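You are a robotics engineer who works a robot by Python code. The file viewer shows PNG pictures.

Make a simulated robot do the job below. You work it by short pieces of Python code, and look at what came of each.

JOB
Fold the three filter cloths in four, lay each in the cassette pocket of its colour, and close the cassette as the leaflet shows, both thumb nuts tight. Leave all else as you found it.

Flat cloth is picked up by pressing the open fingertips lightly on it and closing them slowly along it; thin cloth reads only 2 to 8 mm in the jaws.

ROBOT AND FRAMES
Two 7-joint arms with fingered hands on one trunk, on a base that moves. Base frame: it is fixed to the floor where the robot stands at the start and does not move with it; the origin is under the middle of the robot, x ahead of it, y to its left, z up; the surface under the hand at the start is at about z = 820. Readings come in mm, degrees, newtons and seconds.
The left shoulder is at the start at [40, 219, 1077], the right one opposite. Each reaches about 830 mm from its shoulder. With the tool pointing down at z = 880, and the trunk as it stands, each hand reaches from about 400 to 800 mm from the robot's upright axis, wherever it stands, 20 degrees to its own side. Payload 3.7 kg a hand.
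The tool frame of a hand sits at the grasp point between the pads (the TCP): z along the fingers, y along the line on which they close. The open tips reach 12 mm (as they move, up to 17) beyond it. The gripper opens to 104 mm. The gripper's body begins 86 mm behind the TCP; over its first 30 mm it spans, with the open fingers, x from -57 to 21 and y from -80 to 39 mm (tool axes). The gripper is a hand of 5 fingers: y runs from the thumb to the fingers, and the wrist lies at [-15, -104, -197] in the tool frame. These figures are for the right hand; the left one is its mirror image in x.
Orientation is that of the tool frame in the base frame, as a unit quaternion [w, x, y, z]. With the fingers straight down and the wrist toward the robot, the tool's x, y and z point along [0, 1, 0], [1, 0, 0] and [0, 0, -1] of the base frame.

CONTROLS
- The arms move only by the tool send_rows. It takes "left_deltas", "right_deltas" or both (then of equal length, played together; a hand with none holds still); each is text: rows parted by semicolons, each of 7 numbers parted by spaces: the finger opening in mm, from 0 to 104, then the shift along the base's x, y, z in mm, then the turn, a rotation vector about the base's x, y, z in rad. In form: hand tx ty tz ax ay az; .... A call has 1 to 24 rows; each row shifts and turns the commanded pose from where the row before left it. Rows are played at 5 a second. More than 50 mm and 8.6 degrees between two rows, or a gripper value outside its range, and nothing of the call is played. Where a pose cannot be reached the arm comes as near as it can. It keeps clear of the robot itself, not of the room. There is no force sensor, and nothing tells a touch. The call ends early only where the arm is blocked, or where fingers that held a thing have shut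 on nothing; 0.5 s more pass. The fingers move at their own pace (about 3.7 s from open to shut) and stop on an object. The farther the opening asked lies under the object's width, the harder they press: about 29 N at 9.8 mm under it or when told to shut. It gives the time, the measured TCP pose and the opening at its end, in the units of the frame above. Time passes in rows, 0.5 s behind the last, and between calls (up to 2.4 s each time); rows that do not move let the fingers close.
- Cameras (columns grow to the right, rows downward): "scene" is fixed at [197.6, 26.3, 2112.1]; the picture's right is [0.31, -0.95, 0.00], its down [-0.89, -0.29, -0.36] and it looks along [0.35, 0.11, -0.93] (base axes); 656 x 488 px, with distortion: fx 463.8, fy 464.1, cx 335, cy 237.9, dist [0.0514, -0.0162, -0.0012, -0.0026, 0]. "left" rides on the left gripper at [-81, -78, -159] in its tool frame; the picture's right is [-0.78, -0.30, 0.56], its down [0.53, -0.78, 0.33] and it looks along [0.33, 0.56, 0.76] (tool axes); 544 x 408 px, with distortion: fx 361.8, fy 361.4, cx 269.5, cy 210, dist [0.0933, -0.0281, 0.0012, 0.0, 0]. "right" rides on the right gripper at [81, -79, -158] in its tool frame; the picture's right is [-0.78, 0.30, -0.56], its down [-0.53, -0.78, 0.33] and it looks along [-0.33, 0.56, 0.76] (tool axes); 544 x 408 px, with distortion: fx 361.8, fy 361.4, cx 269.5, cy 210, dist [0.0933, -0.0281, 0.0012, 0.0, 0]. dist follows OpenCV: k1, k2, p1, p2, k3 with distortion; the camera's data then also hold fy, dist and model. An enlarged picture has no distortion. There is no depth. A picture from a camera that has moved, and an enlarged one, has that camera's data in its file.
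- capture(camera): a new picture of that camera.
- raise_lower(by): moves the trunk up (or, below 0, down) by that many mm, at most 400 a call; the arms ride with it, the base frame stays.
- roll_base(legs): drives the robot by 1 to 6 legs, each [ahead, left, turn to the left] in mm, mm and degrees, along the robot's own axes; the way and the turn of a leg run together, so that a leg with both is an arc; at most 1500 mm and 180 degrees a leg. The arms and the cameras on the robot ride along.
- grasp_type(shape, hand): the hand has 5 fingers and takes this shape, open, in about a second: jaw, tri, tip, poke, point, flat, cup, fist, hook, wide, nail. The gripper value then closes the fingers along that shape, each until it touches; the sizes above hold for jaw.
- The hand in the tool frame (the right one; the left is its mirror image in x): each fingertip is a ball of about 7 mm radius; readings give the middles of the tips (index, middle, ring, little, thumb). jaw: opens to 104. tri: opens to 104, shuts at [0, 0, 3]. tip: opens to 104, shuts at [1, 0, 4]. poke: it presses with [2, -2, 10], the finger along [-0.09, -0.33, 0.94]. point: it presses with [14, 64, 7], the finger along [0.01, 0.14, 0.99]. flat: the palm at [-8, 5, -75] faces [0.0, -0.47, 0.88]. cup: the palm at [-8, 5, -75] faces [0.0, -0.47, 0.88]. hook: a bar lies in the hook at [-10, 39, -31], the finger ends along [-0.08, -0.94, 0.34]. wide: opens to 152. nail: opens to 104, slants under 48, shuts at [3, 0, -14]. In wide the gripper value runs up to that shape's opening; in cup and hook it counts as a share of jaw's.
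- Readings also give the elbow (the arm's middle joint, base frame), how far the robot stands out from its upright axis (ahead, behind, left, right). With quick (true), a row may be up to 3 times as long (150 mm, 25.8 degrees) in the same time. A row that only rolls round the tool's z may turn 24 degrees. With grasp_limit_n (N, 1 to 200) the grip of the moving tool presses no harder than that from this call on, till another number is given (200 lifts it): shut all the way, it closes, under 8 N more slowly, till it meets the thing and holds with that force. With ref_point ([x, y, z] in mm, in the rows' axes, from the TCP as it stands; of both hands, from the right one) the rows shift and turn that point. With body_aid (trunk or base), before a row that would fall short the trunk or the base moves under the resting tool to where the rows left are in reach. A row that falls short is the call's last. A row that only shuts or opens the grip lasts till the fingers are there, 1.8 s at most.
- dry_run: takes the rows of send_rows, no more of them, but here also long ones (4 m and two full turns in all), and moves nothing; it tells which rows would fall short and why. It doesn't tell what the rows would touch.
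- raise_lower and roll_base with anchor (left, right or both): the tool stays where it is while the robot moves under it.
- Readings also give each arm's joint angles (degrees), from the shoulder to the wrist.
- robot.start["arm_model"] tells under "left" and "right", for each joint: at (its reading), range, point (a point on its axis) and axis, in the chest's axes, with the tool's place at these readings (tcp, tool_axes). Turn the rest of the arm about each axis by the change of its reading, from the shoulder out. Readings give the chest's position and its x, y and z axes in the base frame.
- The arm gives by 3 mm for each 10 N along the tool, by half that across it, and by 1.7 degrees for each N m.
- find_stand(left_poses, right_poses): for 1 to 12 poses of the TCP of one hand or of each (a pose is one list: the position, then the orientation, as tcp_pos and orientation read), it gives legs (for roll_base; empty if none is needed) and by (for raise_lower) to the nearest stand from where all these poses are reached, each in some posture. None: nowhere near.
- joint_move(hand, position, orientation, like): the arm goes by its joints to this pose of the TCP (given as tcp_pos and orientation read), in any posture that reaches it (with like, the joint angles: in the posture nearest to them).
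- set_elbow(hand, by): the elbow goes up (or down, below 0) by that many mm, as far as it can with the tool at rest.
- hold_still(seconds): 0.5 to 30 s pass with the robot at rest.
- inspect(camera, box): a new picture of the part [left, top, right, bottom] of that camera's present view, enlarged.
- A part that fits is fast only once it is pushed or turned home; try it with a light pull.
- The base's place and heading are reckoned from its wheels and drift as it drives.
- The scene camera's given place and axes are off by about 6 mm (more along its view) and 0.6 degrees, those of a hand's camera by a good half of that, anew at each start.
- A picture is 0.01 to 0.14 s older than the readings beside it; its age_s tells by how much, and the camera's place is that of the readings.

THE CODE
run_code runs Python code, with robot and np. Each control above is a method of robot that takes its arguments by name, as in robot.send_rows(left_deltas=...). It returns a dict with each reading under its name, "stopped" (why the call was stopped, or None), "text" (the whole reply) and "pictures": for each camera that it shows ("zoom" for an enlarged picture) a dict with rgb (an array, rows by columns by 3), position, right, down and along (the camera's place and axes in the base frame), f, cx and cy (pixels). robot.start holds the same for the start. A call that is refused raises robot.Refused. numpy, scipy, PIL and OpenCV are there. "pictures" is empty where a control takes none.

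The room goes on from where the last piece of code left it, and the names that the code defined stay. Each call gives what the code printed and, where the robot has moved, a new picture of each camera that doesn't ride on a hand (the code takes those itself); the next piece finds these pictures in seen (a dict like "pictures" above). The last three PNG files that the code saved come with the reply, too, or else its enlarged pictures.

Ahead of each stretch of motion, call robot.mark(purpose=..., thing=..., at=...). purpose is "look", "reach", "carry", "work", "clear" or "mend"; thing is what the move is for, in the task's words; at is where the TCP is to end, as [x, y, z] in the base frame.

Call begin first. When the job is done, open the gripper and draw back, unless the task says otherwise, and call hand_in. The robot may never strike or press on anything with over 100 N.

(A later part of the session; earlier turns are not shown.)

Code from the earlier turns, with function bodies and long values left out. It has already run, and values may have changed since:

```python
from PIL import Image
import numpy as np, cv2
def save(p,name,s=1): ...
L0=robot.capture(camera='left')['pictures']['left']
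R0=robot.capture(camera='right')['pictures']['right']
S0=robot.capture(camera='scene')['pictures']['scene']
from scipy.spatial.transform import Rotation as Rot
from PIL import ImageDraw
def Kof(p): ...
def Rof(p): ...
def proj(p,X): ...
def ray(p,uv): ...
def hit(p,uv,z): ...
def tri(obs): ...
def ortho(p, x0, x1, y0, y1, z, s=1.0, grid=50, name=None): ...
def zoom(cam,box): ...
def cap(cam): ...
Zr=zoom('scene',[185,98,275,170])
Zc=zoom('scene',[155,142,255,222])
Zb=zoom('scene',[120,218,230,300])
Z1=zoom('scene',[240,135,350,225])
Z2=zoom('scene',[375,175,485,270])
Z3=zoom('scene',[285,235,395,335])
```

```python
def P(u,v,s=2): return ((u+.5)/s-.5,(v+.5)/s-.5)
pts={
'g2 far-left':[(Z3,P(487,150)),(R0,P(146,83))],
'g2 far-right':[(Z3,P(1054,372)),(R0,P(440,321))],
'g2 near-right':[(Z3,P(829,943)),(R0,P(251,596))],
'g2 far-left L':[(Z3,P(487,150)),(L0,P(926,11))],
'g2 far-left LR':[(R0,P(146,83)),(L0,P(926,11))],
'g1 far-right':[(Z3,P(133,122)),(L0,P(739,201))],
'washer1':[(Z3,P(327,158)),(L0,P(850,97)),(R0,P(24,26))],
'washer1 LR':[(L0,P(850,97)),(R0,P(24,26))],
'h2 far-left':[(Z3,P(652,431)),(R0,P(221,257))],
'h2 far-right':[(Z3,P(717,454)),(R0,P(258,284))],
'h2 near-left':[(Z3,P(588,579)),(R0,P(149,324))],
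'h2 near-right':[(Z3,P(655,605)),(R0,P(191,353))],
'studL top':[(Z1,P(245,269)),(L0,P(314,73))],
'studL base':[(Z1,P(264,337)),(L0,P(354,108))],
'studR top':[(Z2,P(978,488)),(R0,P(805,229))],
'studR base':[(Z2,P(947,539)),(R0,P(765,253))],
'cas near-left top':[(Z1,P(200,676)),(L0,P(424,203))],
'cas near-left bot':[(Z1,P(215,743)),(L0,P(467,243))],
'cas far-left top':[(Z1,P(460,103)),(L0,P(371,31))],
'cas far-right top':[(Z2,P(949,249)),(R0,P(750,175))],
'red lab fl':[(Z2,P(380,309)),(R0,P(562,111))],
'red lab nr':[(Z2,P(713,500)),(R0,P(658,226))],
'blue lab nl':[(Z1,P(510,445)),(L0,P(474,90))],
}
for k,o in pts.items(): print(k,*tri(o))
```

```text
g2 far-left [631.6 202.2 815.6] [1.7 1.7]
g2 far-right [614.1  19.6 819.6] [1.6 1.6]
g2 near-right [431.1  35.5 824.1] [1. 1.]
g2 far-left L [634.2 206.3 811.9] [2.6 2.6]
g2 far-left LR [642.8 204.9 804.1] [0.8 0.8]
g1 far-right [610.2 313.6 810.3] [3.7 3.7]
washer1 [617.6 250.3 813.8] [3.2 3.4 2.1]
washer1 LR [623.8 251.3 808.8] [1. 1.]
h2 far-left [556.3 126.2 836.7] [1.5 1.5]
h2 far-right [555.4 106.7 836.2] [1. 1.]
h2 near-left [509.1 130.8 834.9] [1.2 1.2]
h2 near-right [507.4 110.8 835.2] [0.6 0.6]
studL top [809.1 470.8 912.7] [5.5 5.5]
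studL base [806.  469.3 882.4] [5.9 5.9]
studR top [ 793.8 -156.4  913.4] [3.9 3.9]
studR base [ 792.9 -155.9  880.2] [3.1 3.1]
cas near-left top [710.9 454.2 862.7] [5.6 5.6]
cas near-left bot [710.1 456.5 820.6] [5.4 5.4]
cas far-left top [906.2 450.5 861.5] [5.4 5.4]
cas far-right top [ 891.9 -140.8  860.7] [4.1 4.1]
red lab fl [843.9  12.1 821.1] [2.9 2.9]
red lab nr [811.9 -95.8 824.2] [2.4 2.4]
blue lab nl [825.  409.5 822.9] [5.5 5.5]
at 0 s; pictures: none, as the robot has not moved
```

```python
from scipy.optimize import least_squares
from scipy.spatial.transform import Slerp
AM=robot.start['arm_model']
def q2R(q): return Rot.from_quat([q[1],q[2],q[3],q[0]]).as_matrix()
def R2q(R):
    q=Rot.from_matrix(R).as_quat(); return [float(q[3]),float(q[0]),float(q[1]),float(q[2])]
def rv(v): return Rot.from_rotvec(v).as_matrix()
def Rx(a): return rv([np.radians(a),0,0])
def Ry(a): return rv([0,np.radians(a),0])
def Rz(a): return rv([0,0,np.radians(a)])
RD=np.array([[0,1,0],[1,0,0],[0,0,-1.]]).T
def ori(yaw=0,pitch=0,roll=0):
    # yaw about z; pitch>0: fingers lean forward (thumb side back); roll>0: fingers lean to the left
    return Rz(yaw)@Ry(-pitch)@Rx(roll)@RD
def rod(a,t):
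    K=np.array([[0,-a[2],a[1]],[a[2],0,-a[0]],[-a[1],a[0],0]]); return np.eye(3)+np.sin(t)*K+(1-np.cos(t))*K@K
for h in AM:
    m=AM[h]; m['P']=np.array(m['point']); m['A']=np.array(m['axis']); m['A']/=np.linalg.norm(m['A'],axis=1)[:,None]
    u,s,vt=np.linalg.svd(np.array(m['tool_axes']).T); m['R']=u@vt; m['rg']=np.array(m['range'])
def fk(h,q):
    m=AM[h]; R=np.eye(3); t=np.zeros(3); pts=[]
    for i in range(7):
        pts.append(R@m['P'][i]+t)
        Ri=rod(m['A'][i],np.radians(q[i]-m['at'][i])); t=t+R@(m['P'][i]-Ri@m['P'][i]); R=R@Ri
    return R@np.array(m['tcp'])+t, R@m['R'], np.array(pts)
def ik(h,p,R,chest,q0=None,w=0.02):
    m=AM[h]; rg=m['rg']; mid=rg.mean(1); half=(rg[:,1]-rg[:,0])/2
    pc=np.array(p,float)-chest
    def f(q):
        t,Rr,_=fk(h,q)
        return np.r_[t-pc,Rot.from_matrix(Rr@R.T).as_rotvec()*300,((q-mid)/half)**3*w*30]
    q0=np.clip(np.array(m['at'] if q0 is None else q0,float),rg[:,0]+1,rg[:,1]-1)
    s=least_squares(f,q0,bounds=(rg[:,0],rg[:,1]),max_nfev=60)
    e=np.linalg.norm(s.fun[:6]); marg=np.minimum(s.x-rg[:,0],rg[:,1]-s.x)
    return s.x,e,marg
def chk(h,p,R,chest,q0=None,label=''):
    q,e,mg=ik(h,p,R,np.array(chest,float),q0)
    print(label,h,p,'err %.1f'%e,'q',q.round(0),'marg %.0f j%d'%(mg.min(),mg.argmin()+1),'elb',(fk(h,q)[2][3]+chest).round(0)); return q
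for chest in ([90,150,1076],[90,150,1180],[130,150,1180]):
    print(chest)
    chk('left',[400,230,840],ori(0,30),chest)
    chk('left',[400,230,840],ori(0,0),chest)
    chk('left',[400,230,840],ori(-30,10),chest)
    chk('right',[400,-10,840],ori(0,30),chest,[30,58,-10,116,-60,103,-17])
    chk('left',[650,230,860],ori(0,0),chest)
    chk('left',[520,200,1230],ori(0,30),chest)
    chk('left',[802,354,870],ori(0,0),chest)
    chk('left',[802,157,870],ori(-90,0),chest)
    chk('left',[848,517,835],ori(0,15),chest)
    chk('left',[835,680,835],ori(20,15),chest)
print(robot.dry_run(right_deltas='60 100 100 -100 0 0 1.5')['text'])
```

```text
[90, 150, 1076]
 left [400, 230, 840] err 34.2 q [-36. -13. -41. 144. -55. -50.  17.] marg 0 j4 elb [-41. 286. 820.]
 left [400, 230, 840] err 14.4 q [  99.   27. -109.  144.   52.  -93.  120.] marg 0 j4 elb [ 417.  495. 1119.]
 left [400, 230, 840] err 43.1 q [ 71.  49. -88. 144.  33. -73.  69.] marg 0 j4 elb [ 341.  593. 1006.]
 right [400, -10, 840] err 76.7 q [  98.    8. -147.  144. -164.  115.  -27.] marg 0 j4 elb [ 443. -105. 1104.]
 left [650, 230, 860] err 0.0 q [ 64.  24. -58.  97.  35. -92.  55.] marg 23 j6 elb [400. 479. 956.]
 left [520, 200, 1230] err 0.0 q [138.  29. -84. 113.  74. -93.  83.] marg 22 j6 elb [ 318.  503. 1293.]
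 left [802, 354, 870] err 0.0 q [ 79.  22. -66.  50.  54. -65.  27.] marg 45 j2 elb [ 425.  471. 1030.]
 left [802, 157, 870] err 68.4 q [ 87.  -6. -63.   8.  98. -76. -81.] marg 6 j4 elb [ 443.  318. 1071.]
 left [848, 517, 835] err 0.0 q [ 70.  27. -42.  33.  52. -42.  -5.] marg 31 j4 elb [404. 500. 992.]
 left [835, 680, 835] err 14.4 q [ 78.  27. -24.   8.  35. -33.  -7.] marg 6 j4 elb [ 412.  506. 1035.]
[90, 150, 1180]
 left [400, 230, 840] err 0.0 q [-17.  25. -53. 136. -56. -68.  60.] marg 8 j4 elb [ 55. 485. 895.]
 left [400, 230, 840] err 0.0 q [  15.   26.  -57.  139.   -5. -106.   59.] marg 5 j4 elb [216. 493. 903.]
 left [400, 230, 840] err 0.0 q [  4.  40. -46. 142.   6. -71.  34.] marg 2 j4 elb [159. 560. 930.]
 right [400, -10, 840] err 63.2 q [  90.    8. -147.  142. -164.  115.  -27.] marg 0 j6 elb [ 444. -107. 1163.]
 left [650, 230, 860] err 0.0 q [ 53.  23. -61.  92.  26. -81.  56.] marg 34 j6 elb [ 373.  477. 1010.]
 left [520, 200, 1230] err 0.0 q [124.  30. -84. 128.  60. -99.  95.] marg 16 j4 elb [ 365.  506. 1341.]
 left [802, 354, 870] err 0.0 q [ 67.  18. -56.  44.  42. -57.  23.] marg 41 j2 elb [ 415.  449. 1071.]
 left [802, 157, 870] err 76.3 q [ 79.  -5. -74.   8. 109. -67. -86.] marg 6 j4 elb [ 438.  318. 1127.]
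 left [848, 517, 835] err 6.5 q [ 68.  16. -14.   8.  46. -27. -32.] marg 6 j4 elb [ 420.  452. 1086.]
 left [835, 680, 835] err 34.9 q [ 67.  26. -19.   8.  35. -22.  -9.] marg 6 j4 elb [ 402.  501. 1088.]
[130, 150, 1180]
 left [400, 230, 840] err 0.0 q [-21.  28. -59. 138. -64. -71.  65.] marg 6 j4 elb [ 75. 500. 908.]
 left [400, 230, 840] err 0.3 q [   1.   21.  -54.  144.  -18. -106.   50.] marg 0 j4 elb [188. 468. 880.]
 left [400, 230, 840] err 16.2 q [-23.  15. -25. 144.   4. -70.   0.] marg 0 j4 elb [ 64. 443. 891.]
 right [400, -10, 840] err 78.2 q [  88.    8. -147.  144. -164.  115.  -27.] marg 0 j3 elb [ 483. -105. 1155.]
 left [650, 230, 860] err 0.0 q [ 53.  28. -66. 102.  26. -84.  63.] marg 31 j6 elb [ 405.  499. 1014.]
 left [520, 200, 1230] err 0.0 q [138.  29. -92. 133.  70. -93. 104.] marg 11 j4 elb [ 361.  503. 1394.]
 left [802, 354, 870] err 0.0 q [ 61.  26. -55.  63.  39. -63.  31.] marg 49 j2 elb [ 431.  490. 1050.]
 left [802, 157, 870] err 44.7 q [ 79.  -6. -76.   8. 111. -70. -86.] marg 6 j4 elb [ 477.  316. 1125.]
 left [848, 517, 835] err 0.0 q [ 51.  26. -23.  43.  39. -38.  -7.] marg 41 j4 elb [ 405.  499. 1014.]
 left [835, 680, 835] err 3.0 q [ 67.  28. -17.   8.  38. -25. -14.] marg 6 j4 elb [ 437.  509. 1086.]
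right hand would fall short: row 1 (row 1: joint 7 at its end (1 is at the shoulder); short by 45.0 mm and 22.0 degrees; another posture of the arm reaches the last pose; with body_aid the robot looks for a place from which the rows are in reach)
right fingertips at the last pose, as now bent (base frame): [[527.0, 161.0, 894.0], [544.0, 161.0, 893.0], [561.0, 159.0, 898.0], [575.0, 156.0, 917.0], [524.0, 44.0, 895.0]]
at 0 s; pictures: scene
```

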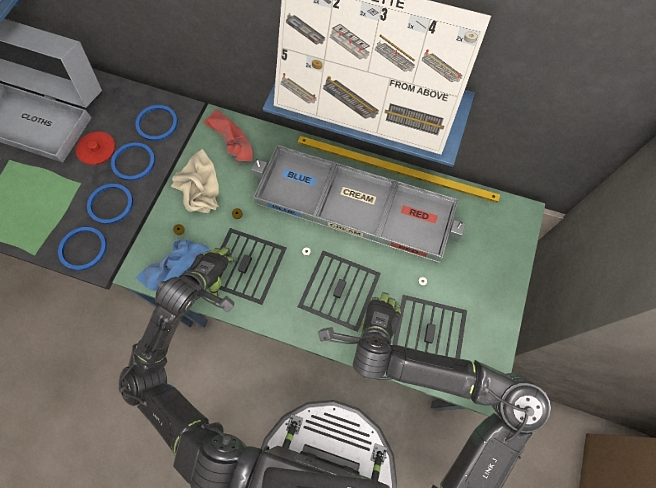

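```python
ST=dict(robot.start)
def tool(h,st=None):
    st=st or ST
    return np.array(st[h+'_tcp_pos'],float), q2R(st[h+'_orientation'])
def tips(h,st=None):
    st=st or ST; p,R=tool(h,st); return np.array(st[h+'_fingertips'])@R.T+p
def overlay(p,name,s=2,balls=(),lines=(),dots=()):
    I=Image.fromarray(p['rgb']); I=I.resize((int(I.width*s),int(I.height*s)),Image.LANCZOS); D=ImageDraw.Draw(I)
    f=lambda X:(proj(p,X)+.5)*s-.5
    for c,r in balls:
        u=f(c); rr=r*p['f']/((np.array(c)-p['position'])@Rof(p)[2])*s
        if abs(u).max()<1e4: D.ellipse([u[0]-abs(rr),u[1]-abs(rr),u[0]+abs(rr),u[1]+abs(rr)],outline=(255,0,255))
    for l in lines:
        l=np.array(l,float); pts=np.concatenate([np.linspace(a,b,8) for a,b in zip(l[:-1],l[1:])]); u=f(pts)
        for a,b in zip(u[:-1],u[1:]):
            if max(abs(a).max(),abs(b).max())<5e3: D.line([tuple(a),tuple(b)],fill=(0,255,255))
    for c in dots:
        u=f(c); D.line([u[0]-5,u[1],u[0]+5,u[1]],fill=(255,0,0)); D.line([u[0],u[1]-5,u[0],u[1]+5],fill=(255,0,0))
    I.save(name)
overlay(L0,'a.png',balls=[(t,7) for t in tips('left')],dots=[tool('left')[0]])
overlay(R0,'b.png',balls=[(t,7) for t in tips('right')],dots=[tool('right')[0]])
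Zs=zoom('scene',[150,230,430,400])
overlay(Zs,'c.png',balls=[(t,7) for t in list(tips('right'))+list(tips('left'))],dots=[L0['position'],R0['position']])
```

```text
at 0 s; pictures: a.png, b.png, c.png
```

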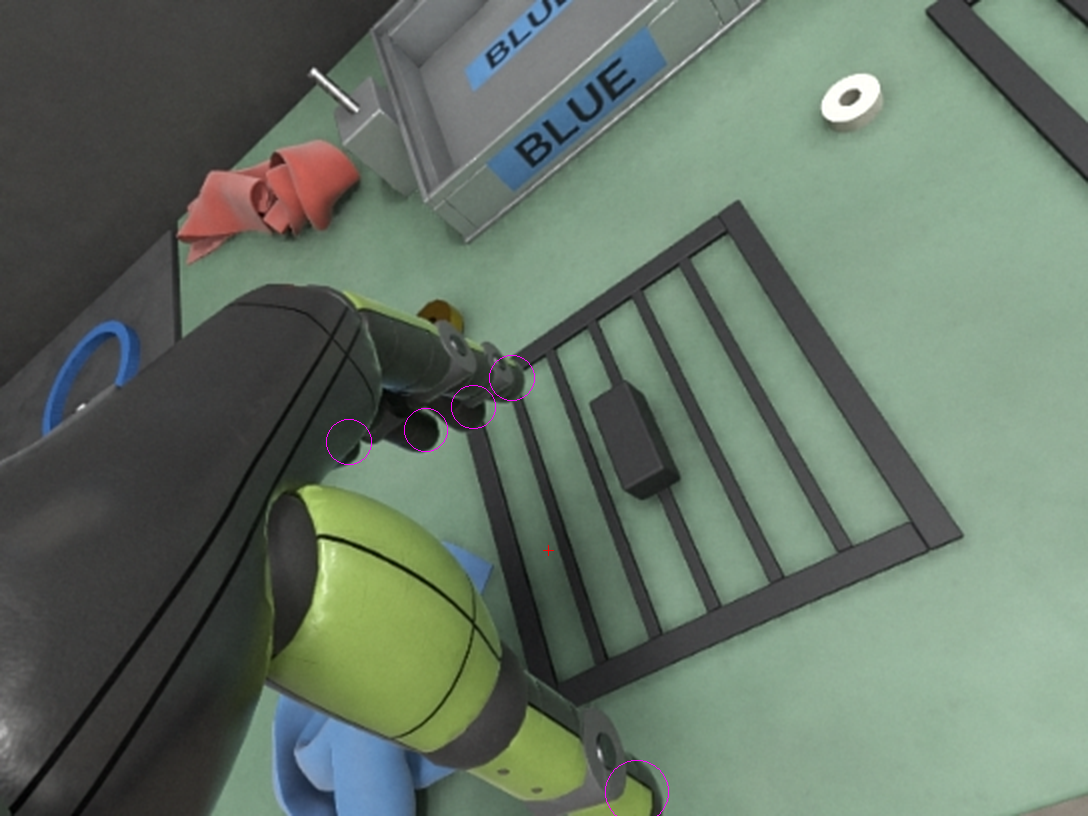

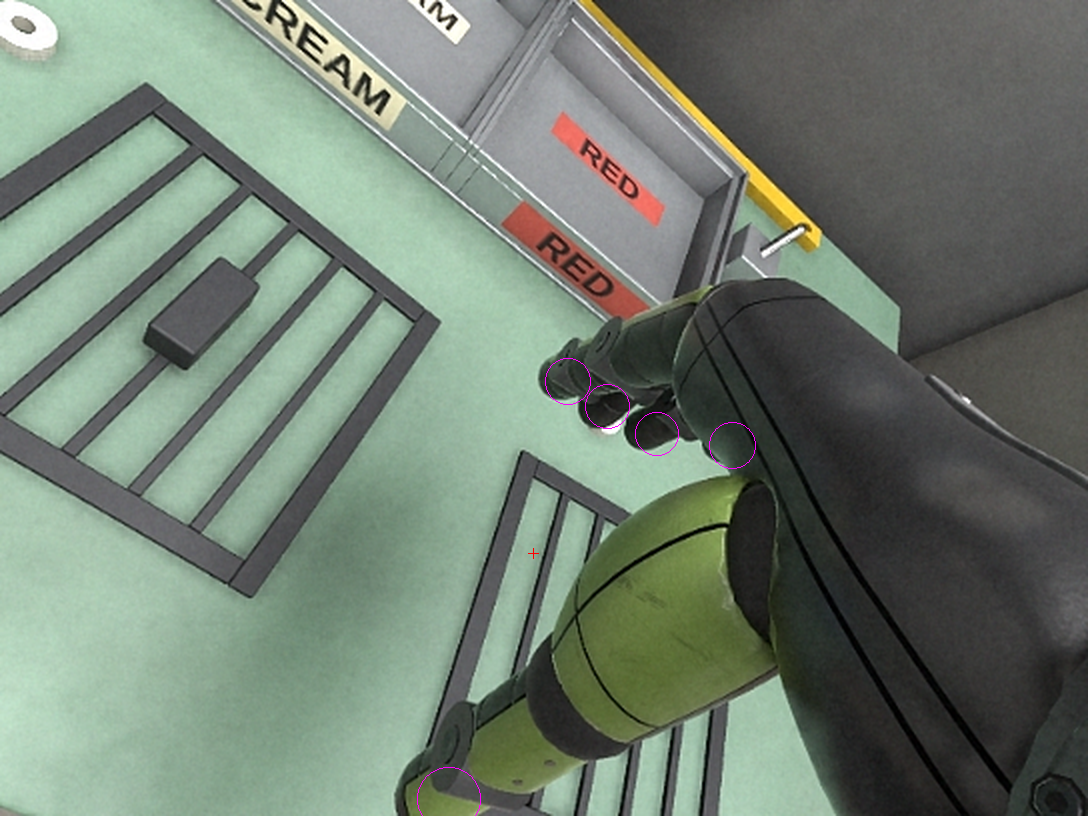

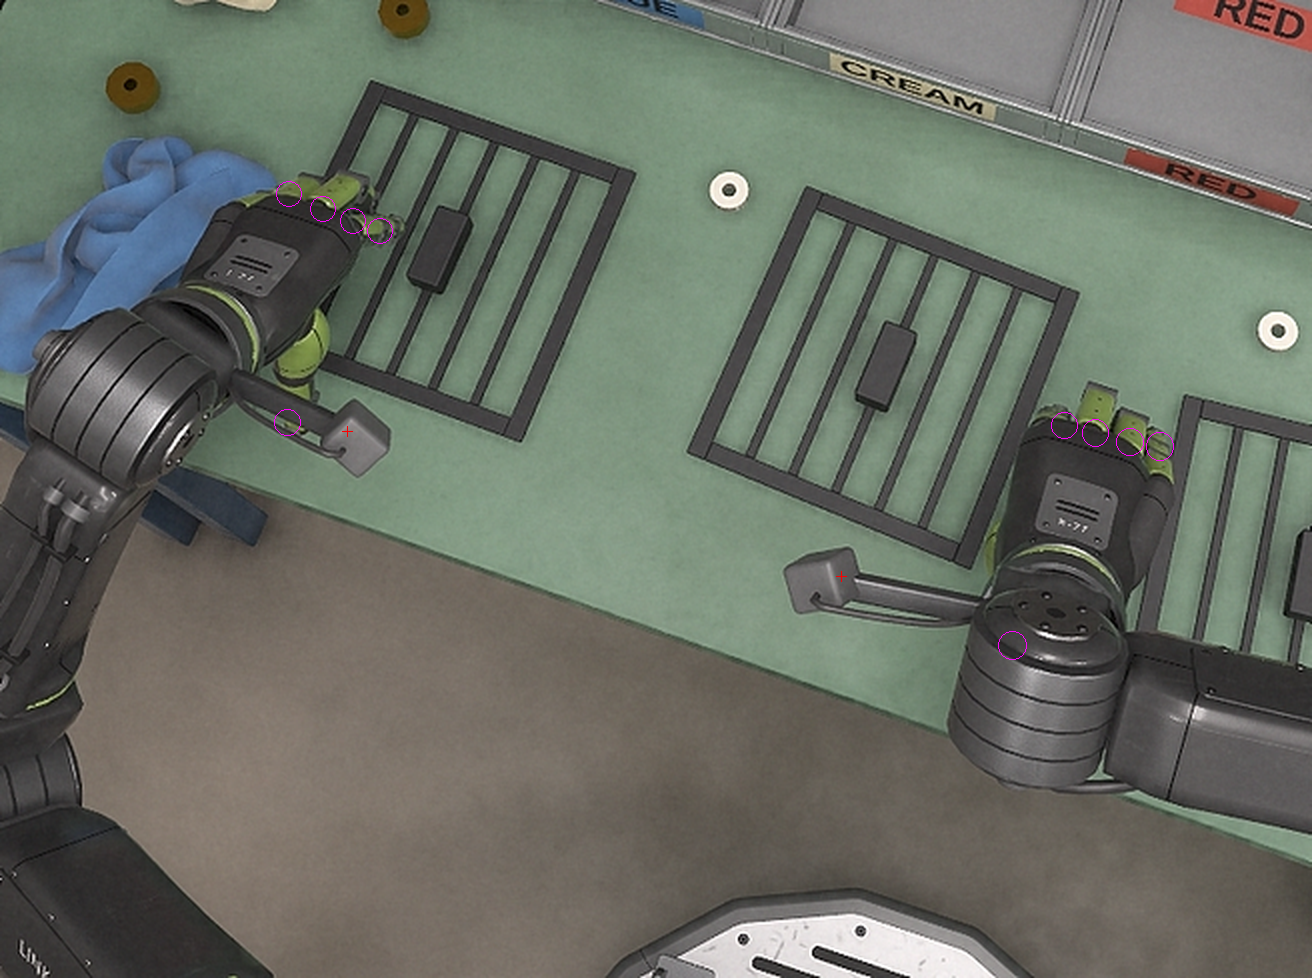

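```python
def tag(p,cam,st=None):
    p['cam']=cam
    if cam!='scene':
        p['tp'],p['tR']=tool(cam,st); p['tips']=np.array((st or ST)[cam+'_fingertips'])
    return p
for p in (S0,Z1,Z2,Z3,Zs,Zr,Zc,Zb): tag(p,'scene')
tag(L0,'left'); tag(R0,'right')
CAL={'scene':np.zeros(6),'left':np.zeros(6),'right':np.zeros(6)}
def cor(p,c=None,dt=None):
    # returns the picture with corrected camera pose; c: 3 shifts (mm), 3 turns (deg) in the camera's axes; dt: tool pose error in base axes
    c=CAL[p['cam']] if c is None else c
    q=dict(p); R=Rof(p); pos=np.array(p['position'],float)+R.T@c[:3]; R=rv(np.radians(c[3:])).T@R
    if dt is not None:
        Q=rv(np.radians(dt[3:])); pos=p['tp']+dt[:3]+Q@(pos-p['tp']); R=R@Q.T
    q['position']=pos; q['right'],q['down'],q['along']=R; return q
LM={
'g2fl':[(Z3,P(487,150)),(R0,P(146,83)),(L0,P(926,11))],
'g2fr':[(Z3,P(1054,372)),(R0,P(440,321))],
'g2nr':[(Z3,P(829,943)),(R0,P(251,596))],
'g2nl':[(Z3,P(239,703))],
'g1fr':[(Z3,P(133,122)),(L0,P(739,201))],
'g1nr':[(Zs,P(521,441)),(L0,P(963,537))],
'g3fl':[(Z3,P(1272,583)),(R0,P(523,451))],
'w1':[(Z3,P(327,158)),(L0,P(850,97)),(R0,P(24,26))],
'sLt':pts['studL top'],'sLb':pts['studL base'],'sRt':pts['studR top'],'sRb':pts['studR base'],
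'cnl':pts['cas near-left top'],'cnlb':pts['cas near-left bot'],'cfl':pts['cas far-left top'],'cfr':pts['cas far-right top'],
'cnr':[(Z2,P(786,848))],
'rfl':pts['red lab fl'],'rnr':pts['red lab nr'],'bnl':pts['blue lab nl'],
'rnl':[(Z2,P(355,389)),(R0,P(551,131))],'rfr':[(Z2,P(736,418)),(R0,P(664,206))],'bfl':[(Z1,P(543,366)),(L0,P(463,67))],
'h2a':pts['h2 far-left'],'h2b':pts['h2 far-right'],'h2c':pts['h2 near-left'],'h2d':pts['h2 near-right'],
}
SAMEZ=[['g2fl','g2fr','g2nr','g2nl','g1fr','g1nr','g3fl'],['sLt','sRt'],['sLb','sRb'],['cnl','cfl','cfr','cnr'],['rfl','rnr','bnl','rnl','rfr','bfl'],['h2a','h2b','h2c','h2d']]
TIPOBS=[(L0,0,P(502,380)),(L0,1,P(464,410)),(L0,2,P(417,431)),(L0,4,P(631,793)),(R0,0,P(562,378)),(R0,1,P(600,408)),(R0,2,P(647,429)),(R0,4,P(428,797))]
TIPOBS=[TIPOBS[0],TIPOBS[1],TIPOBS[2],TIPOBS[4],TIPOBS[5],TIPOBS[6]]
def BA(LM,SAMEZ,TIPOBS,extra=None,verbose=True):
    names=list(LM); hp=[]
    for o in LM.values():
        for p,_ in o:
            if p['cam']!='scene':
                k=(p['cam'],tuple(p['tp']))
                if k not in hp: hp.append(k)
    X0=np.array([tri([(cor(p),u) for p,u in LM[n]])[0] if len(LM[n])>1 else hit(cor(LM[n][0][0]),LM[n][0][1],830) for n in names])
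    def un(x): return dict(zip(['scene','left','right'],x[:18].reshape(3,6))),x[18:18+6*len(hp)].reshape(-1,6),dict(zip(names,x[18+6*len(hp):].reshape(-1,3)))
    def f(x):
        C,D,X=un(x); r=[C['scene']/[5,5,9,.5,.5,.5],C['left']/[2.5,2.5,4,.3,.3,.3],C['right']/[2.5,2.5,4,.3,.3,.3],(D/[2,2,2,.25,.25,.25]).ravel()]
        cache={}
        for n in names:
            for p,u in LM[n]:
                if id(p) not in cache: cache[id(p)]=cor(p,C[p['cam']],None if p['cam']=='scene' else D[hp.index((p['cam'],tuple(p['tp'])))])
                r.append((proj(cache[id(p)],X[n])-u)/0.8)
        for g in SAMEZ:
            z=np.array([X[n][2] for n in g]); r.append((z-z.mean())/0.2)
        for p,i,u in TIPOBS: r.append((proj(cor(p,C[p['cam']]),p['tp']+p['tR']@p['tips'][i])-u)/2.0)
        if extra: r.append(np.array(extra(X)))
        return np.concatenate(r)
    s=least_squares(f,np.r_[np.concatenate([CAL[k] for k in ['scene','left','right']]),np.zeros(6*len(hp)),X0.ravel()],loss='soft_l1',x_scale='jac')
    C,D,X=un(s.x)
    if verbose:
        print('cost',s.cost,'n',len(s.fun)); print({k:v.round(2) for k,v in C.items()}); 
        for k,d in zip(hp,D): print(k,d.round(2))
    return C,D,X
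def ex(X):
    n=np.linalg.norm
    return [(n(X['g2fl']-X['g2fr'])-n(X['g2nl']-X['g2nr']))/.3,(n(X['g2fl']-X['g2nl'])-n(X['g2fr']-X['g2nr']))/.3,(n(X['g2fl']-X['g2nr'])-n(X['g2nl']-X['g2fr']))/.3,
      *((X['sLt']-X['sLb'])[:2]/.3),*((X['sRt']-X['sRb'])[:2]/.3),(n(X['cfl']-X['cfr'])-n(X['cnl']-X['cnr']))/.4,(n(X['cfl']-X['cnl'])-n(X['cfr']-X['cnr']))/.4]
C,D,X=BA(LM,SAMEZ,TIPOBS,ex)
for k,v in X.items(): print(k,v.round(1))
n=np.linalg.norm
print(n(X['g2fl']-X['g2fr']),n(X['g2fl']-X['g2nl']),n(X['sLt']-X['sRt']),n(X['cfl']-X['cnl']),n(X['cfl']-X['cfr']))
```

```text
cost 15.916536474554166 n 184
{'scene': array([ -0.21,   2.41, -15.85,   0.09,  -0.07,   0.11]), 'left': array([ 2.41, -0.32, -0.06,  0.11,  0.16,  0.07]), 'right': array([ 2.19,  1.49, -4.84,  0.18, -0.12, -0.08])}
('right', (np.float64(429.1), np.float64(3.8), np.float64(996.4))) [-0.4   1.96 -0.29  0.16 -0.02  0.34]
('left', (np.float64(429.3), np.float64(409.6), np.float64(954.6))) [ 0.93 -1.69  0.05 -0.01 -0.02 -0.11]
g2fl [628.3 205.5 819.5]
g2fr [613.3  21.3 819.5]
g2nr [428.9  36.3 819.5]
g2nl [443.7 220.5 819.5]
g1fr [604.  311.7 819.5]
g1nr [418.9 318.8 819.5]
g3fl [569.9 -57.7 819.5]
w1 [609.4 250.2 824.7]
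sLt [810.4 469.9 913.8]
sLb [810.3 469.9 879. ]
sRt [ 795.8 -155.8  913.9]
sRb [ 795.7 -155.8  879. ]
cnl [712.6 454.2 860.8]
cnlb [710.9 456.2 819.9]
cfl [909.2 450.  860.8]
cfr [ 895.2 -139.5  860.8]
cnr [ 698.7 -135.4  860.8]
rfl [844.5  14.7 823. ]
rnr [814.  -95.1 823. ]
bnl [825.8 408.2 823. ]
rnl [816.6  15.2 823. ]
rfr [842.  -95.5 823. ]
bfl [853.6 408.  823. ]
h2a [553.  128.7 840.1]
h2b [552.  108.8 840.1]
h2c [504.8 132.9 840.1]
h2d [503.3 112.6 840.1]
184.79999710911787 185.11744306896915 625.8575996613909 196.57198556189502 589.6360202022864
at 0 s; pictures: none, as the robot has not moved
```

```python
CAL.update(C); W=dict(X)
chest=np.array(ST['chest position'])
qn=[30,58,-10,116,60,-103,17]
q1=chk('right',[528,121,930],ori(85.4),chest,[70,30,-60,100,30,-90,0])
q1b=chk('right',[528,121,840],ori(85.4),chest,q1)
q2=chk('right',[700,-285,840],ori(0),chest,q1)
q0=np.array(ST['right_joint angles'])
for t in np.linspace(0,1,9):
    p,R,J=fk('right',q0+(q1-q0)*t); print((p+chest).round(0),R[:,2].round(2))
print('flipped')
q1f=chk('right',[528,121,930],ori(85.4),chest,q0)
q2f=chk('right',[700,-285,840],ori(0),chest,q0)
print(fk('right',q0)[0]+chest, fk('right',[107.7,19.1,-85,113,72.7,-96.1,92.4])[:2])
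```

```text
right [528, 121, 930] err 0.0 q [ 88.   2. -74.  59.  98. -70. -31.] marg 25 j2 elb [ 357. -211. 1069.]
 right [528, 121, 840] err 0.0 q [ 77.   2. -75.  60.  92. -64. -34.] marg 25 j2 elb [ 351. -212. 1013.]
 right [700, -285, 840] err 0.0 q [ 75.  32. -65.  53.  57. -61.  20.] marg 51 j4 elb [ 312. -371. 1014.]
[428.   2. 998.] [ 0. -0. -1.]
[349.  96. 996.] [-0.48  0.38 -0.79]
[ 305.  178. 1075.] [-0.69  0.69 -0.23]
[ 345.  226. 1185.] [-0.44  0.81  0.4 ]
[ 460.  229. 1251.] [0.17 0.7  0.7 ]
[ 589.  197. 1224.] [0.77 0.44 0.46]
[ 658.  156. 1116.] [ 0.97  0.18 -0.15]
[629. 131. 994.] [ 0.65  0.04 -0.76]
[528. 121. 930.] [ 0.  0. -1.]
flipped
 right [528, 121, 930] err 95.2 q [ 103.   11. -100.   90.  -90.   43. -172.] marg 0 j7 elb [ 348. -259. 1143.]
 right [700, -285, 840] err 0.0 q [  88.   34.  -96.   53. -102.   50. -154.] marg 18 j7 elb [ 314. -379. 1067.]
[427.90740411   1.95621907 997.64707167] (array([ 4.26671338e+02, -1.12268112e-01, -7.85669845e+01]), array([[ 6.97805939e-03,  9.99975651e-01, -6.26437387e-05],
       [ 9.99971569e-01, -6.97820992e-03, -2.85749894e-03],
       [-2.85786650e-03, -4.27021604e-05, -9.99995915e-01]]))
at 0 s; pictures: none, as the robot has not moved
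```

```python
CMD={h:[*tool(h),104.] for h in ('left','right')}
def upd(r,show=True):
    global ST
    ST=dict(ST); ST.update({k:v for k,v in r.items() if k!='pictures'})
    if r.get('stopped'): print('STOPPED:',r['stopped'])
    if show: stat()
    return r
def stat():
    for h in ('left','right'):
        p,R=tool(h); e=p-CMD[h][0]; er=np.degrees(Rot.from_matrix(R@CMD[h][1].T).as_rotvec())
        print(h,p,'err',e.round(1),er.round(1),'w',ST[h+'_grip_width'],'q',np.round(ST[h+'_joint angles']).astype(int).tolist())
    print('t',ST['clock'],'chest',ST['chest position'],'base',ST['robot x, y, heading'])
def cap(cam): return tag(robot.capture(camera=cam)['pictures'][cam],cam)
def zoom(cam,box): return tag(robot.inspect(camera=cam,box=[int(round(b)) for b in box])['pictures']['zoom'],cam)
robot.mark(purpose='reach',thing='middle grid',at=[528,117,840])
tp=np.array([524,121,940.]); tR=ori(85.4)
try:
    r=robot.joint_move(hand='right',position=tp.tolist(),orientation=R2q(tR),like=[88,5,-74,59,98,-70,-31])
    CMD['right'][:2]=[tp,tR]; upd(r); print(r['text'])
except robot.Refused as e: print('refused',e)
```

```text
left [428.9 409.5 954.7] err [-0.4 -0.1  0.1] [-0.1  0.1  0. ] w 103.5 q [28, 59, 10, 116, 61, -103, 18]
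right [523.9 121.3 939.8] err [-0.1  0.3 -0.2] [ 0.1 -0.   0.1] w 103.8 q [86, 2, -70, 62, 95, -73, -29]
t 5.9 chest [2.1, 2.1, 1075.7] base [4.2, -3.5, -0.1]
clock: 5.9
left_tcp_pos: [428.9, 409.5, 954.7]
left_orientation: [-0.003, 0.705, 0.709, -0.002]
left_grip_width: 103.5
left_shape: jaw
left_fingertips: [[-6.2, 58.2, 2.8], [10.8, 59.0, 4.1], [28.2, 60.0, 0.6], [42.6, 56.9, -19.6], [-0.2, -58.9, 2.2]]
left_joint angles: [28.1, 58.6, 9.9, 116.2, 61.2, -103.2, 17.7]
left_elbow: [134.0, 492.2, 942.2]
right_tcp_pos: [523.9, 121.3, 939.8]
right_orientation: [0.0, 0.039, 0.999, 0.001]
right_grip_width: 103.8
right_shape: jaw
right_fingertips: [[6.2, 57.9, 3.4], [-10.2, 59.4, 3.8], [-27.8, 59.9, 0.1], [-42.9, 56.7, -19.0], [-0.7, -58.8, 1.9]]
right_joint angles: [86.5, 2.3, -70.1, 61.6, 94.7, -72.7, -28.9]
right_elbow: [358.0, -212.8, 1064.0]
trunk travel left (down, up): [-314.0, 157.0]
robot x, y, heading: [4.2, -3.5, -0.1]
stands out: [580.0, 390.0, 570.0, 290.0]
chest position: [2.1, 2.1, 1075.7]
chest axes: [[1.0, 0.0, -0.0018], [0.0, 1.0, -0.0021], [0.0018, 0.0021, 1.0]]
at 6 s; pictures: scene
```

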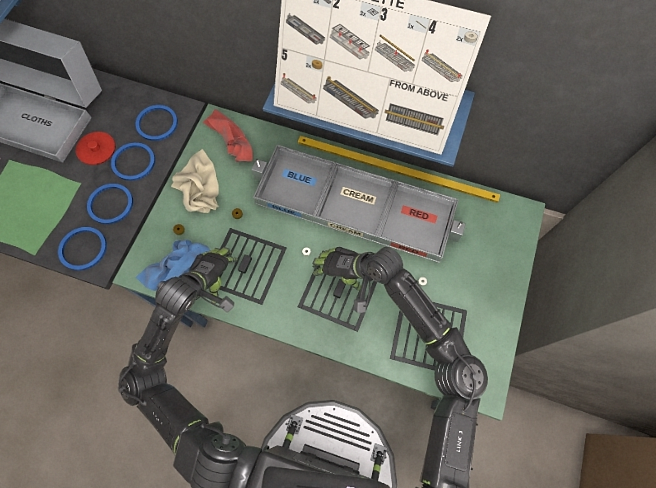

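```python
R1=cap('right')
overlay(cor(R1),'a.png',s=2.5,balls=[(t,7) for t in tips('right')],dots=list(W.values()))
Zg3=zoom('scene',[380,265,490,375]); save(Zg3,'b.png',2)
print(R1['position'],R1['along'])
```

```text
[ 436.4   49.3 1097.7] [ 0.3773  0.5303 -0.7592]
at 6 s; pictures: a.png, b.png
```

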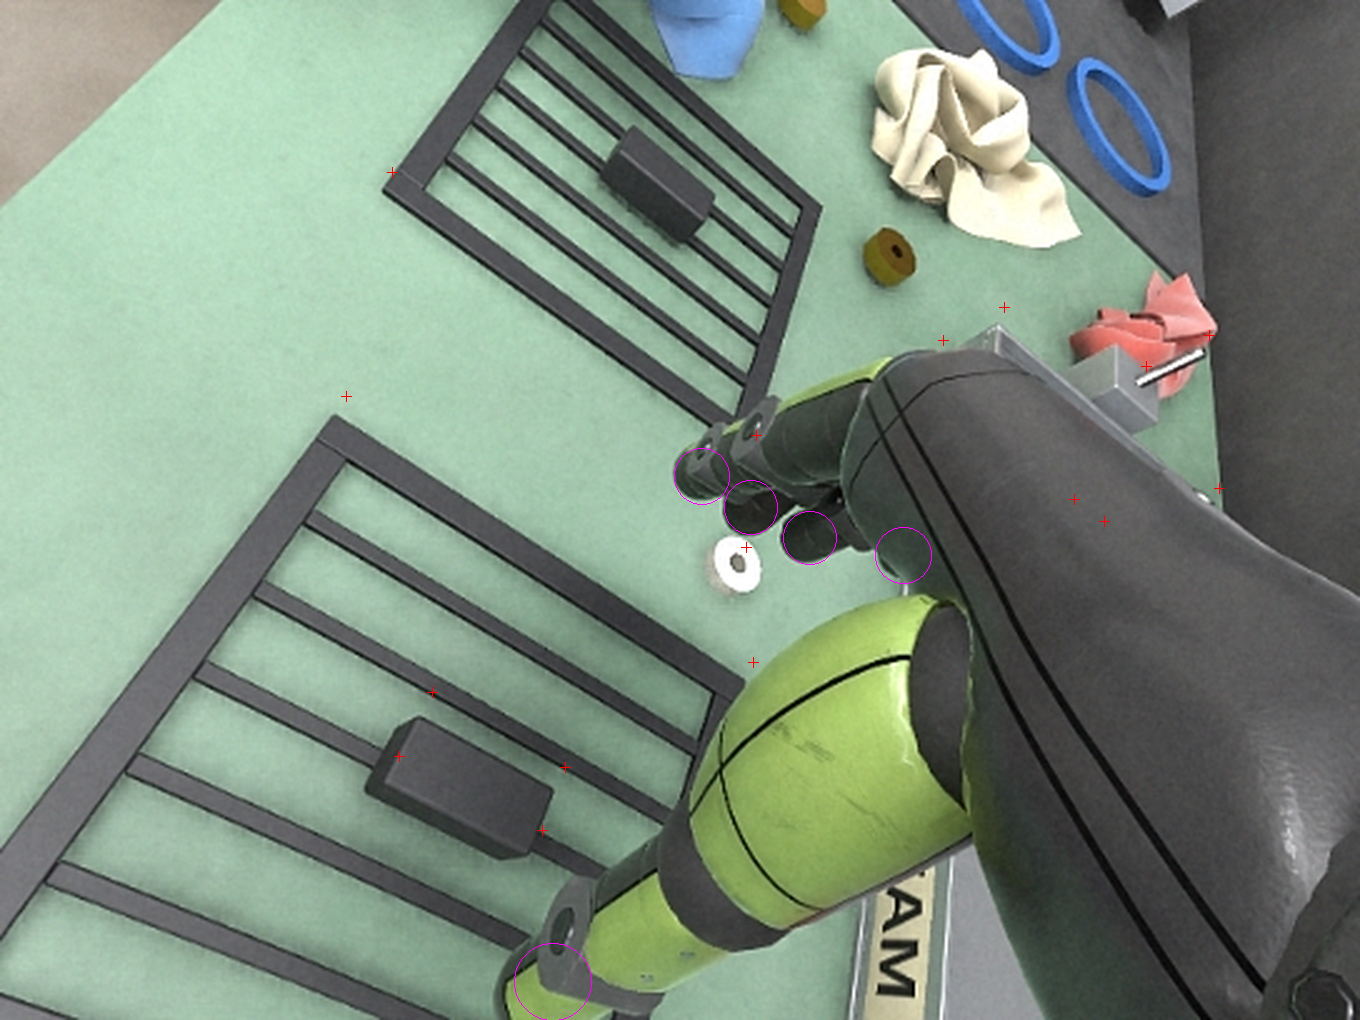

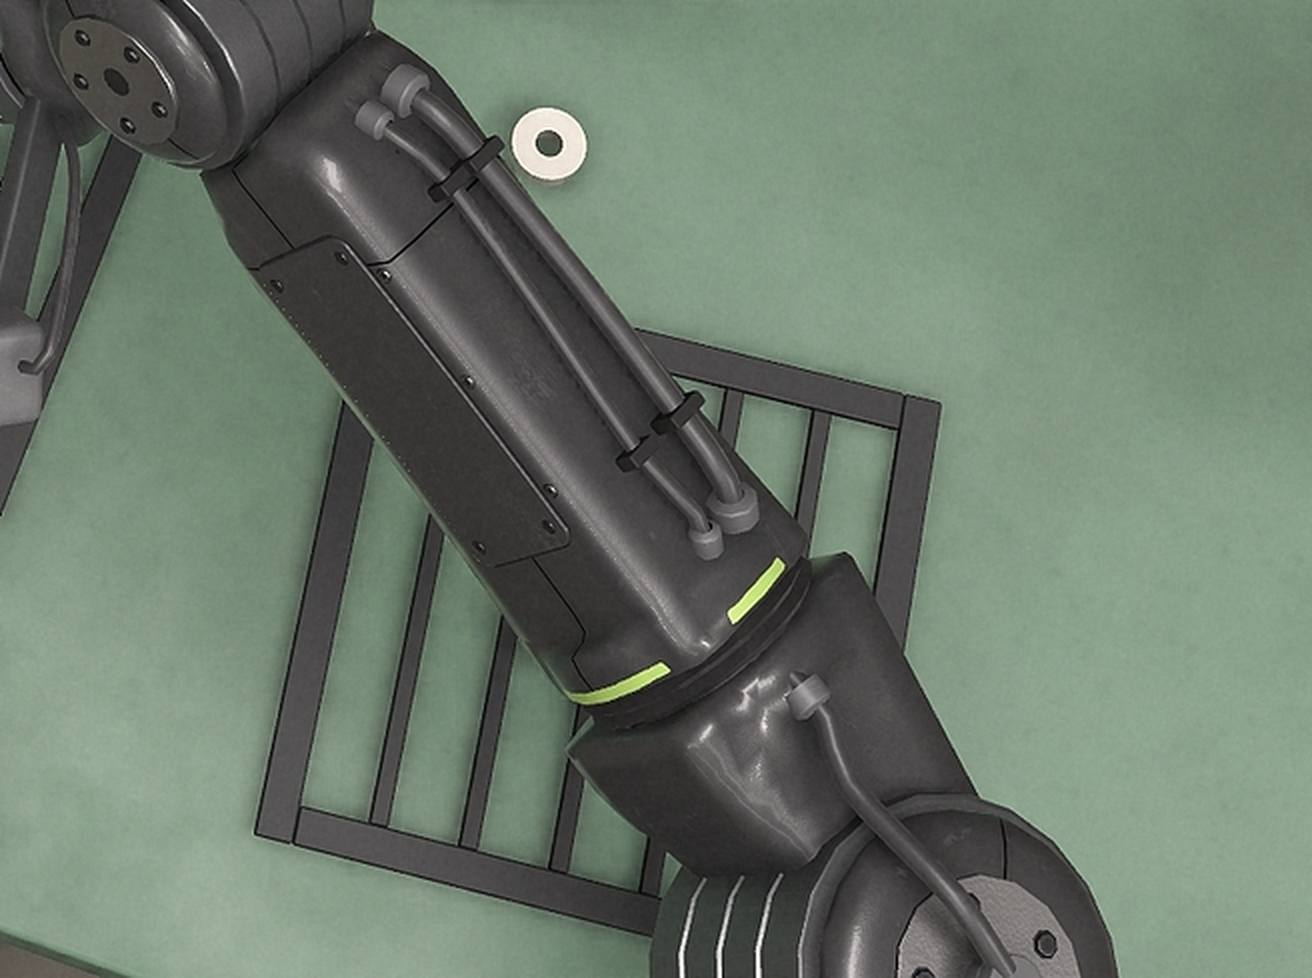

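```python
def tag(p,cam,st=None):
    st=st or ST; p['cam']=cam
    if cam!='scene':
        p['tp'],p['tR']=tool(cam,st); p['tips']=np.array(st[cam+'_fingertips']); p['q']=np.array(st[cam+'_joint angles']); p['ep']=EP
        p['chest']=np.array(st['chest position']); p['cR']=np.array(st['chest axes']).T
    return p
EP=0
tag(L0,'left',robot.start); tag(R0,'right',robot.start); tag(R1,'right')
def jac(h,q,cR):
    p0,R0_,_=fk(h,q); J=np.zeros((6,7))
    for i in range(7):
        d=np.array(q,float); d[i]+=0.1; p,R,_=fk(h,d)
        J[:3,i]=cR@(p-p0)*10; J[3:,i]=cR@np.degrees(Rot.from_matrix(R@R0_.T).as_rotvec())*10
    return J
JO={'left':np.zeros(7),'right':np.zeros(7)}; EPO={0:np.zeros(3)}; EPC={0:np.zeros(3)}
def terr(p,jo=None,epo=None):
    if 'J' not in p: p['J']=jac(p['cam'],p['q'],p['cR'])
    d=p['J']@(JO[p['cam']] if jo is None else jo)
    e=EPO[p['ep']] if epo is None else epo
    return d+np.r_[np.r_[e[:2],0]+np.cross([0,0,np.radians(e[2])],p['tp']-p['chest']),0,0,e[2]]
def BA(LM,SAMEZ,TIPOBS,extra=None,verbose=True):
    names=list(LM); hp=[]
    for o in LM.values():
        for p,_ in o:
            if p['cam']!='scene':
                k=(p['cam'],tuple(p['tp'].tolist()))
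                if k not in hp: hp.append(k)
    eps=[e for e in EPO if e]
    X0=np.array([W[n] if n in W else (tri([(cor(p),u) for p,u in LM[n]])[0] if len(LM[n])>1 else hit(cor(LM[n][0][0]),LM[n][0][1],830)) for n in names])
    a=32+3*len(eps); b=a+6*len(hp)
    def un(x): return dict(zip(['scene','left','right'],x[:18].reshape(3,6))),dict(zip(['left','right'],x[18:32].reshape(2,7))),{0:np.zeros(3),**dict(zip(eps,x[32:a].reshape(-1,3)))},x[a:b].reshape(-1,6),dict(zip(names,x[b:].reshape(-1,3)))
    def f(x):
        C,Jo,E,D,X=un(x); r=[C['scene']/[5,5,10,.5,.5,.5],C['left']/[2.5,2.5,4,.3,.3,.3],C['right']/[2.5,2.5,4,.3,.3,.3],x[18:32]/0.25,(x[32:a].reshape(-1,3)/[15,15,1]).ravel(),(D/[1,1,1,.15,.15,.15]).ravel()]
        grp={}
        for n in names:
            for p,u in LM[n]: grp.setdefault(id(p),[p,[],[]]); grp[id(p)][1].append(X[n]); grp[id(p)][2].append(u)
        for p,Xs,us in grp.values():
            q=cor(p,C[p['cam']],None if p['cam']=='scene' else D[hp.index((p['cam'],tuple(p['tp'].tolist())))]+terr(p,Jo[p['cam']],E[p['ep']]))
            r.append((proj(q,np.array(Xs))-np.array(us)).ravel()/0.8)
        for g in SAMEZ:
            z=np.array([X[n][2] for n in g]); r.append((z-z.mean())/0.2)
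        for p,i,u in TIPOBS: r.append((proj(cor(p,C[p['cam']]),p['tp']+p['tR']@p['tips'][i])-u)/2.0)
        if extra: r.append(np.array(extra(X)))
        return np.concatenate(r)
    s=least_squares(f,np.r_[np.concatenate([CAL[k] for k in ['scene','left','right']]),JO['left'],JO['right'],np.array([EPO[e] for e in eps]).ravel(),np.zeros(6*len(hp)),X0.ravel()],loss='soft_l1',x_scale='jac',max_nfev=40)
    C,Jo,E,D,X=un(s.x)
    CAL.update(C); JO.update(Jo); EPO.update(E); W.update(X)
    for o in LM.values():
        for p,_ in o:
            if p['cam']!='scene': p['dt']=D[hp.index((p['cam'],tuple(p['tp'].tolist())))]+terr(p)
    if verbose:
        print('cost',s.cost,'n',len(s.fun)); print({k:v.round(2) for k,v in C.items()}); print({k:v.round(2) for k,v in Jo.items()},{k:v.round(2) for k,v in E.items()})
        for k,d in zip(hp,D): print(k,d.round(2))
def wc(p):
    # picture in world coordinates
    return cor(p) if p['cam']=='scene' else cor(p,None,p['dt'] if 'dt' in p else terr(p))
Q=lambda u,v:P(u,v,2.5)
LM['g2nl'].append((R1,Q(335,414))); LM['g1nr'].append((R1,Q(384,188))); LM['w1'].append((R1,Q(738,564)))
LM['sLt'].append((R1,Q(1203,352))); LM['sLb'].append((R1,Q(1139,382))); LM['cnl'].append((R1,Q(998,323)))
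LM['h2c'].append((R1,Q(419,716))); LM['h2d'].append((R1,Q(385,781))); LM['h2a'].append((R1,Q(554,790))); LM['h2b'].append((R1,Q(530,854)))
LM['g1fl']=[(Zs,P(371,81)),(R1,Q(822,207))]; SAMEZ[0].append('g1fl')
BA(LM,SAMEZ,TIPOBS,ex)
for k,v in W.items(): print(k,v.round(1))
print(R1['dt'].round(1),R0['dt'].round(1),L0['dt'].round(1))
overlay(wc(R1),'a.png',s=2.5,dots=list(W.values()))
```

```text
cost 15.890082214764451 n 229
{'scene': array([  0.11,   2.23, -15.48,   0.05,  -0.08,   0.04]), 'left': array([ 2.72, -0.61, -0.06,  0.02,  0.09, -0.01]), 'right': array([ 2.47,  0.9 , -1.01, -0.01, -0.04, -0.07])}
{'left': array([-0.01, -0.14, -0.08,  0.07,  0.07,  0.04,  0.  ]), 'right': array([ 0.06, -0.27,  0.38,  0.17,  0.1 , -0.01, -0.03])} {0: array([0., 0., 0.])}
('right', (429.1, 3.8, 996.4)) [-0.39  0.12 -0.25  0.05  0.03  0.02]
('left', (429.3, 409.6, 954.6)) [ 0.12 -0.34 -0.07  0.   -0.   -0.  ]
('right', (523.9, 121.3, 939.8)) [ 0.37  0.25  0.27  0.   -0.02  0.01]
g2fl [627.7 205.2 818.5]
g2fr [613.   20.9 818.5]
g2nr [428.6  35.7 818.5]
g2nl [443.2 219.9 818.5]
g1fr [603.4 311.3 818.5]
g1nr [418.2 318.3 818.5]
g3fl [569.8 -58.2 818.5]
w1 [608.8 249.8 823.5]
sLt [809.7 469.9 912.7]
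sLb [809.6 469.9 877.6]
sRt [ 796.1 -156.   912.7]
sRb [ 796.  -156.   877.7]
cnl [711.9 454.  859.6]
cnlb [710.1 456.  818.7]
cfl [908.4 450.1 859.6]
cfr [ 895.3 -139.6  859.6]
cnr [ 698.8 -135.7  859.6]
rfl [844.4  14.6 821.8]
rnr [814.1 -95.3 821.8]
bnl [825.1 408.1 821.8]
rnl [816.5  15.  821.8]
rfr [842.  -95.7 821.8]
bfl [852.9 408.  821.8]
h2a [552.6 128.3 839. ]
h2b [551.7 108.4 839. ]
h2c [504.4 132.4 839. ]
h2d [502.9 112.1 839. ]
g1fl [610.2 496.3 818.5]
[-2.   3.8  3.5  0.5 -0.1  0.5] [-2.7  3.1  1.5  0.2 -0.1  0.6] [ 0.3 -1.8 -0.8 -0.1  0.  -0.2]
at 6 s; pictures: a.png
```

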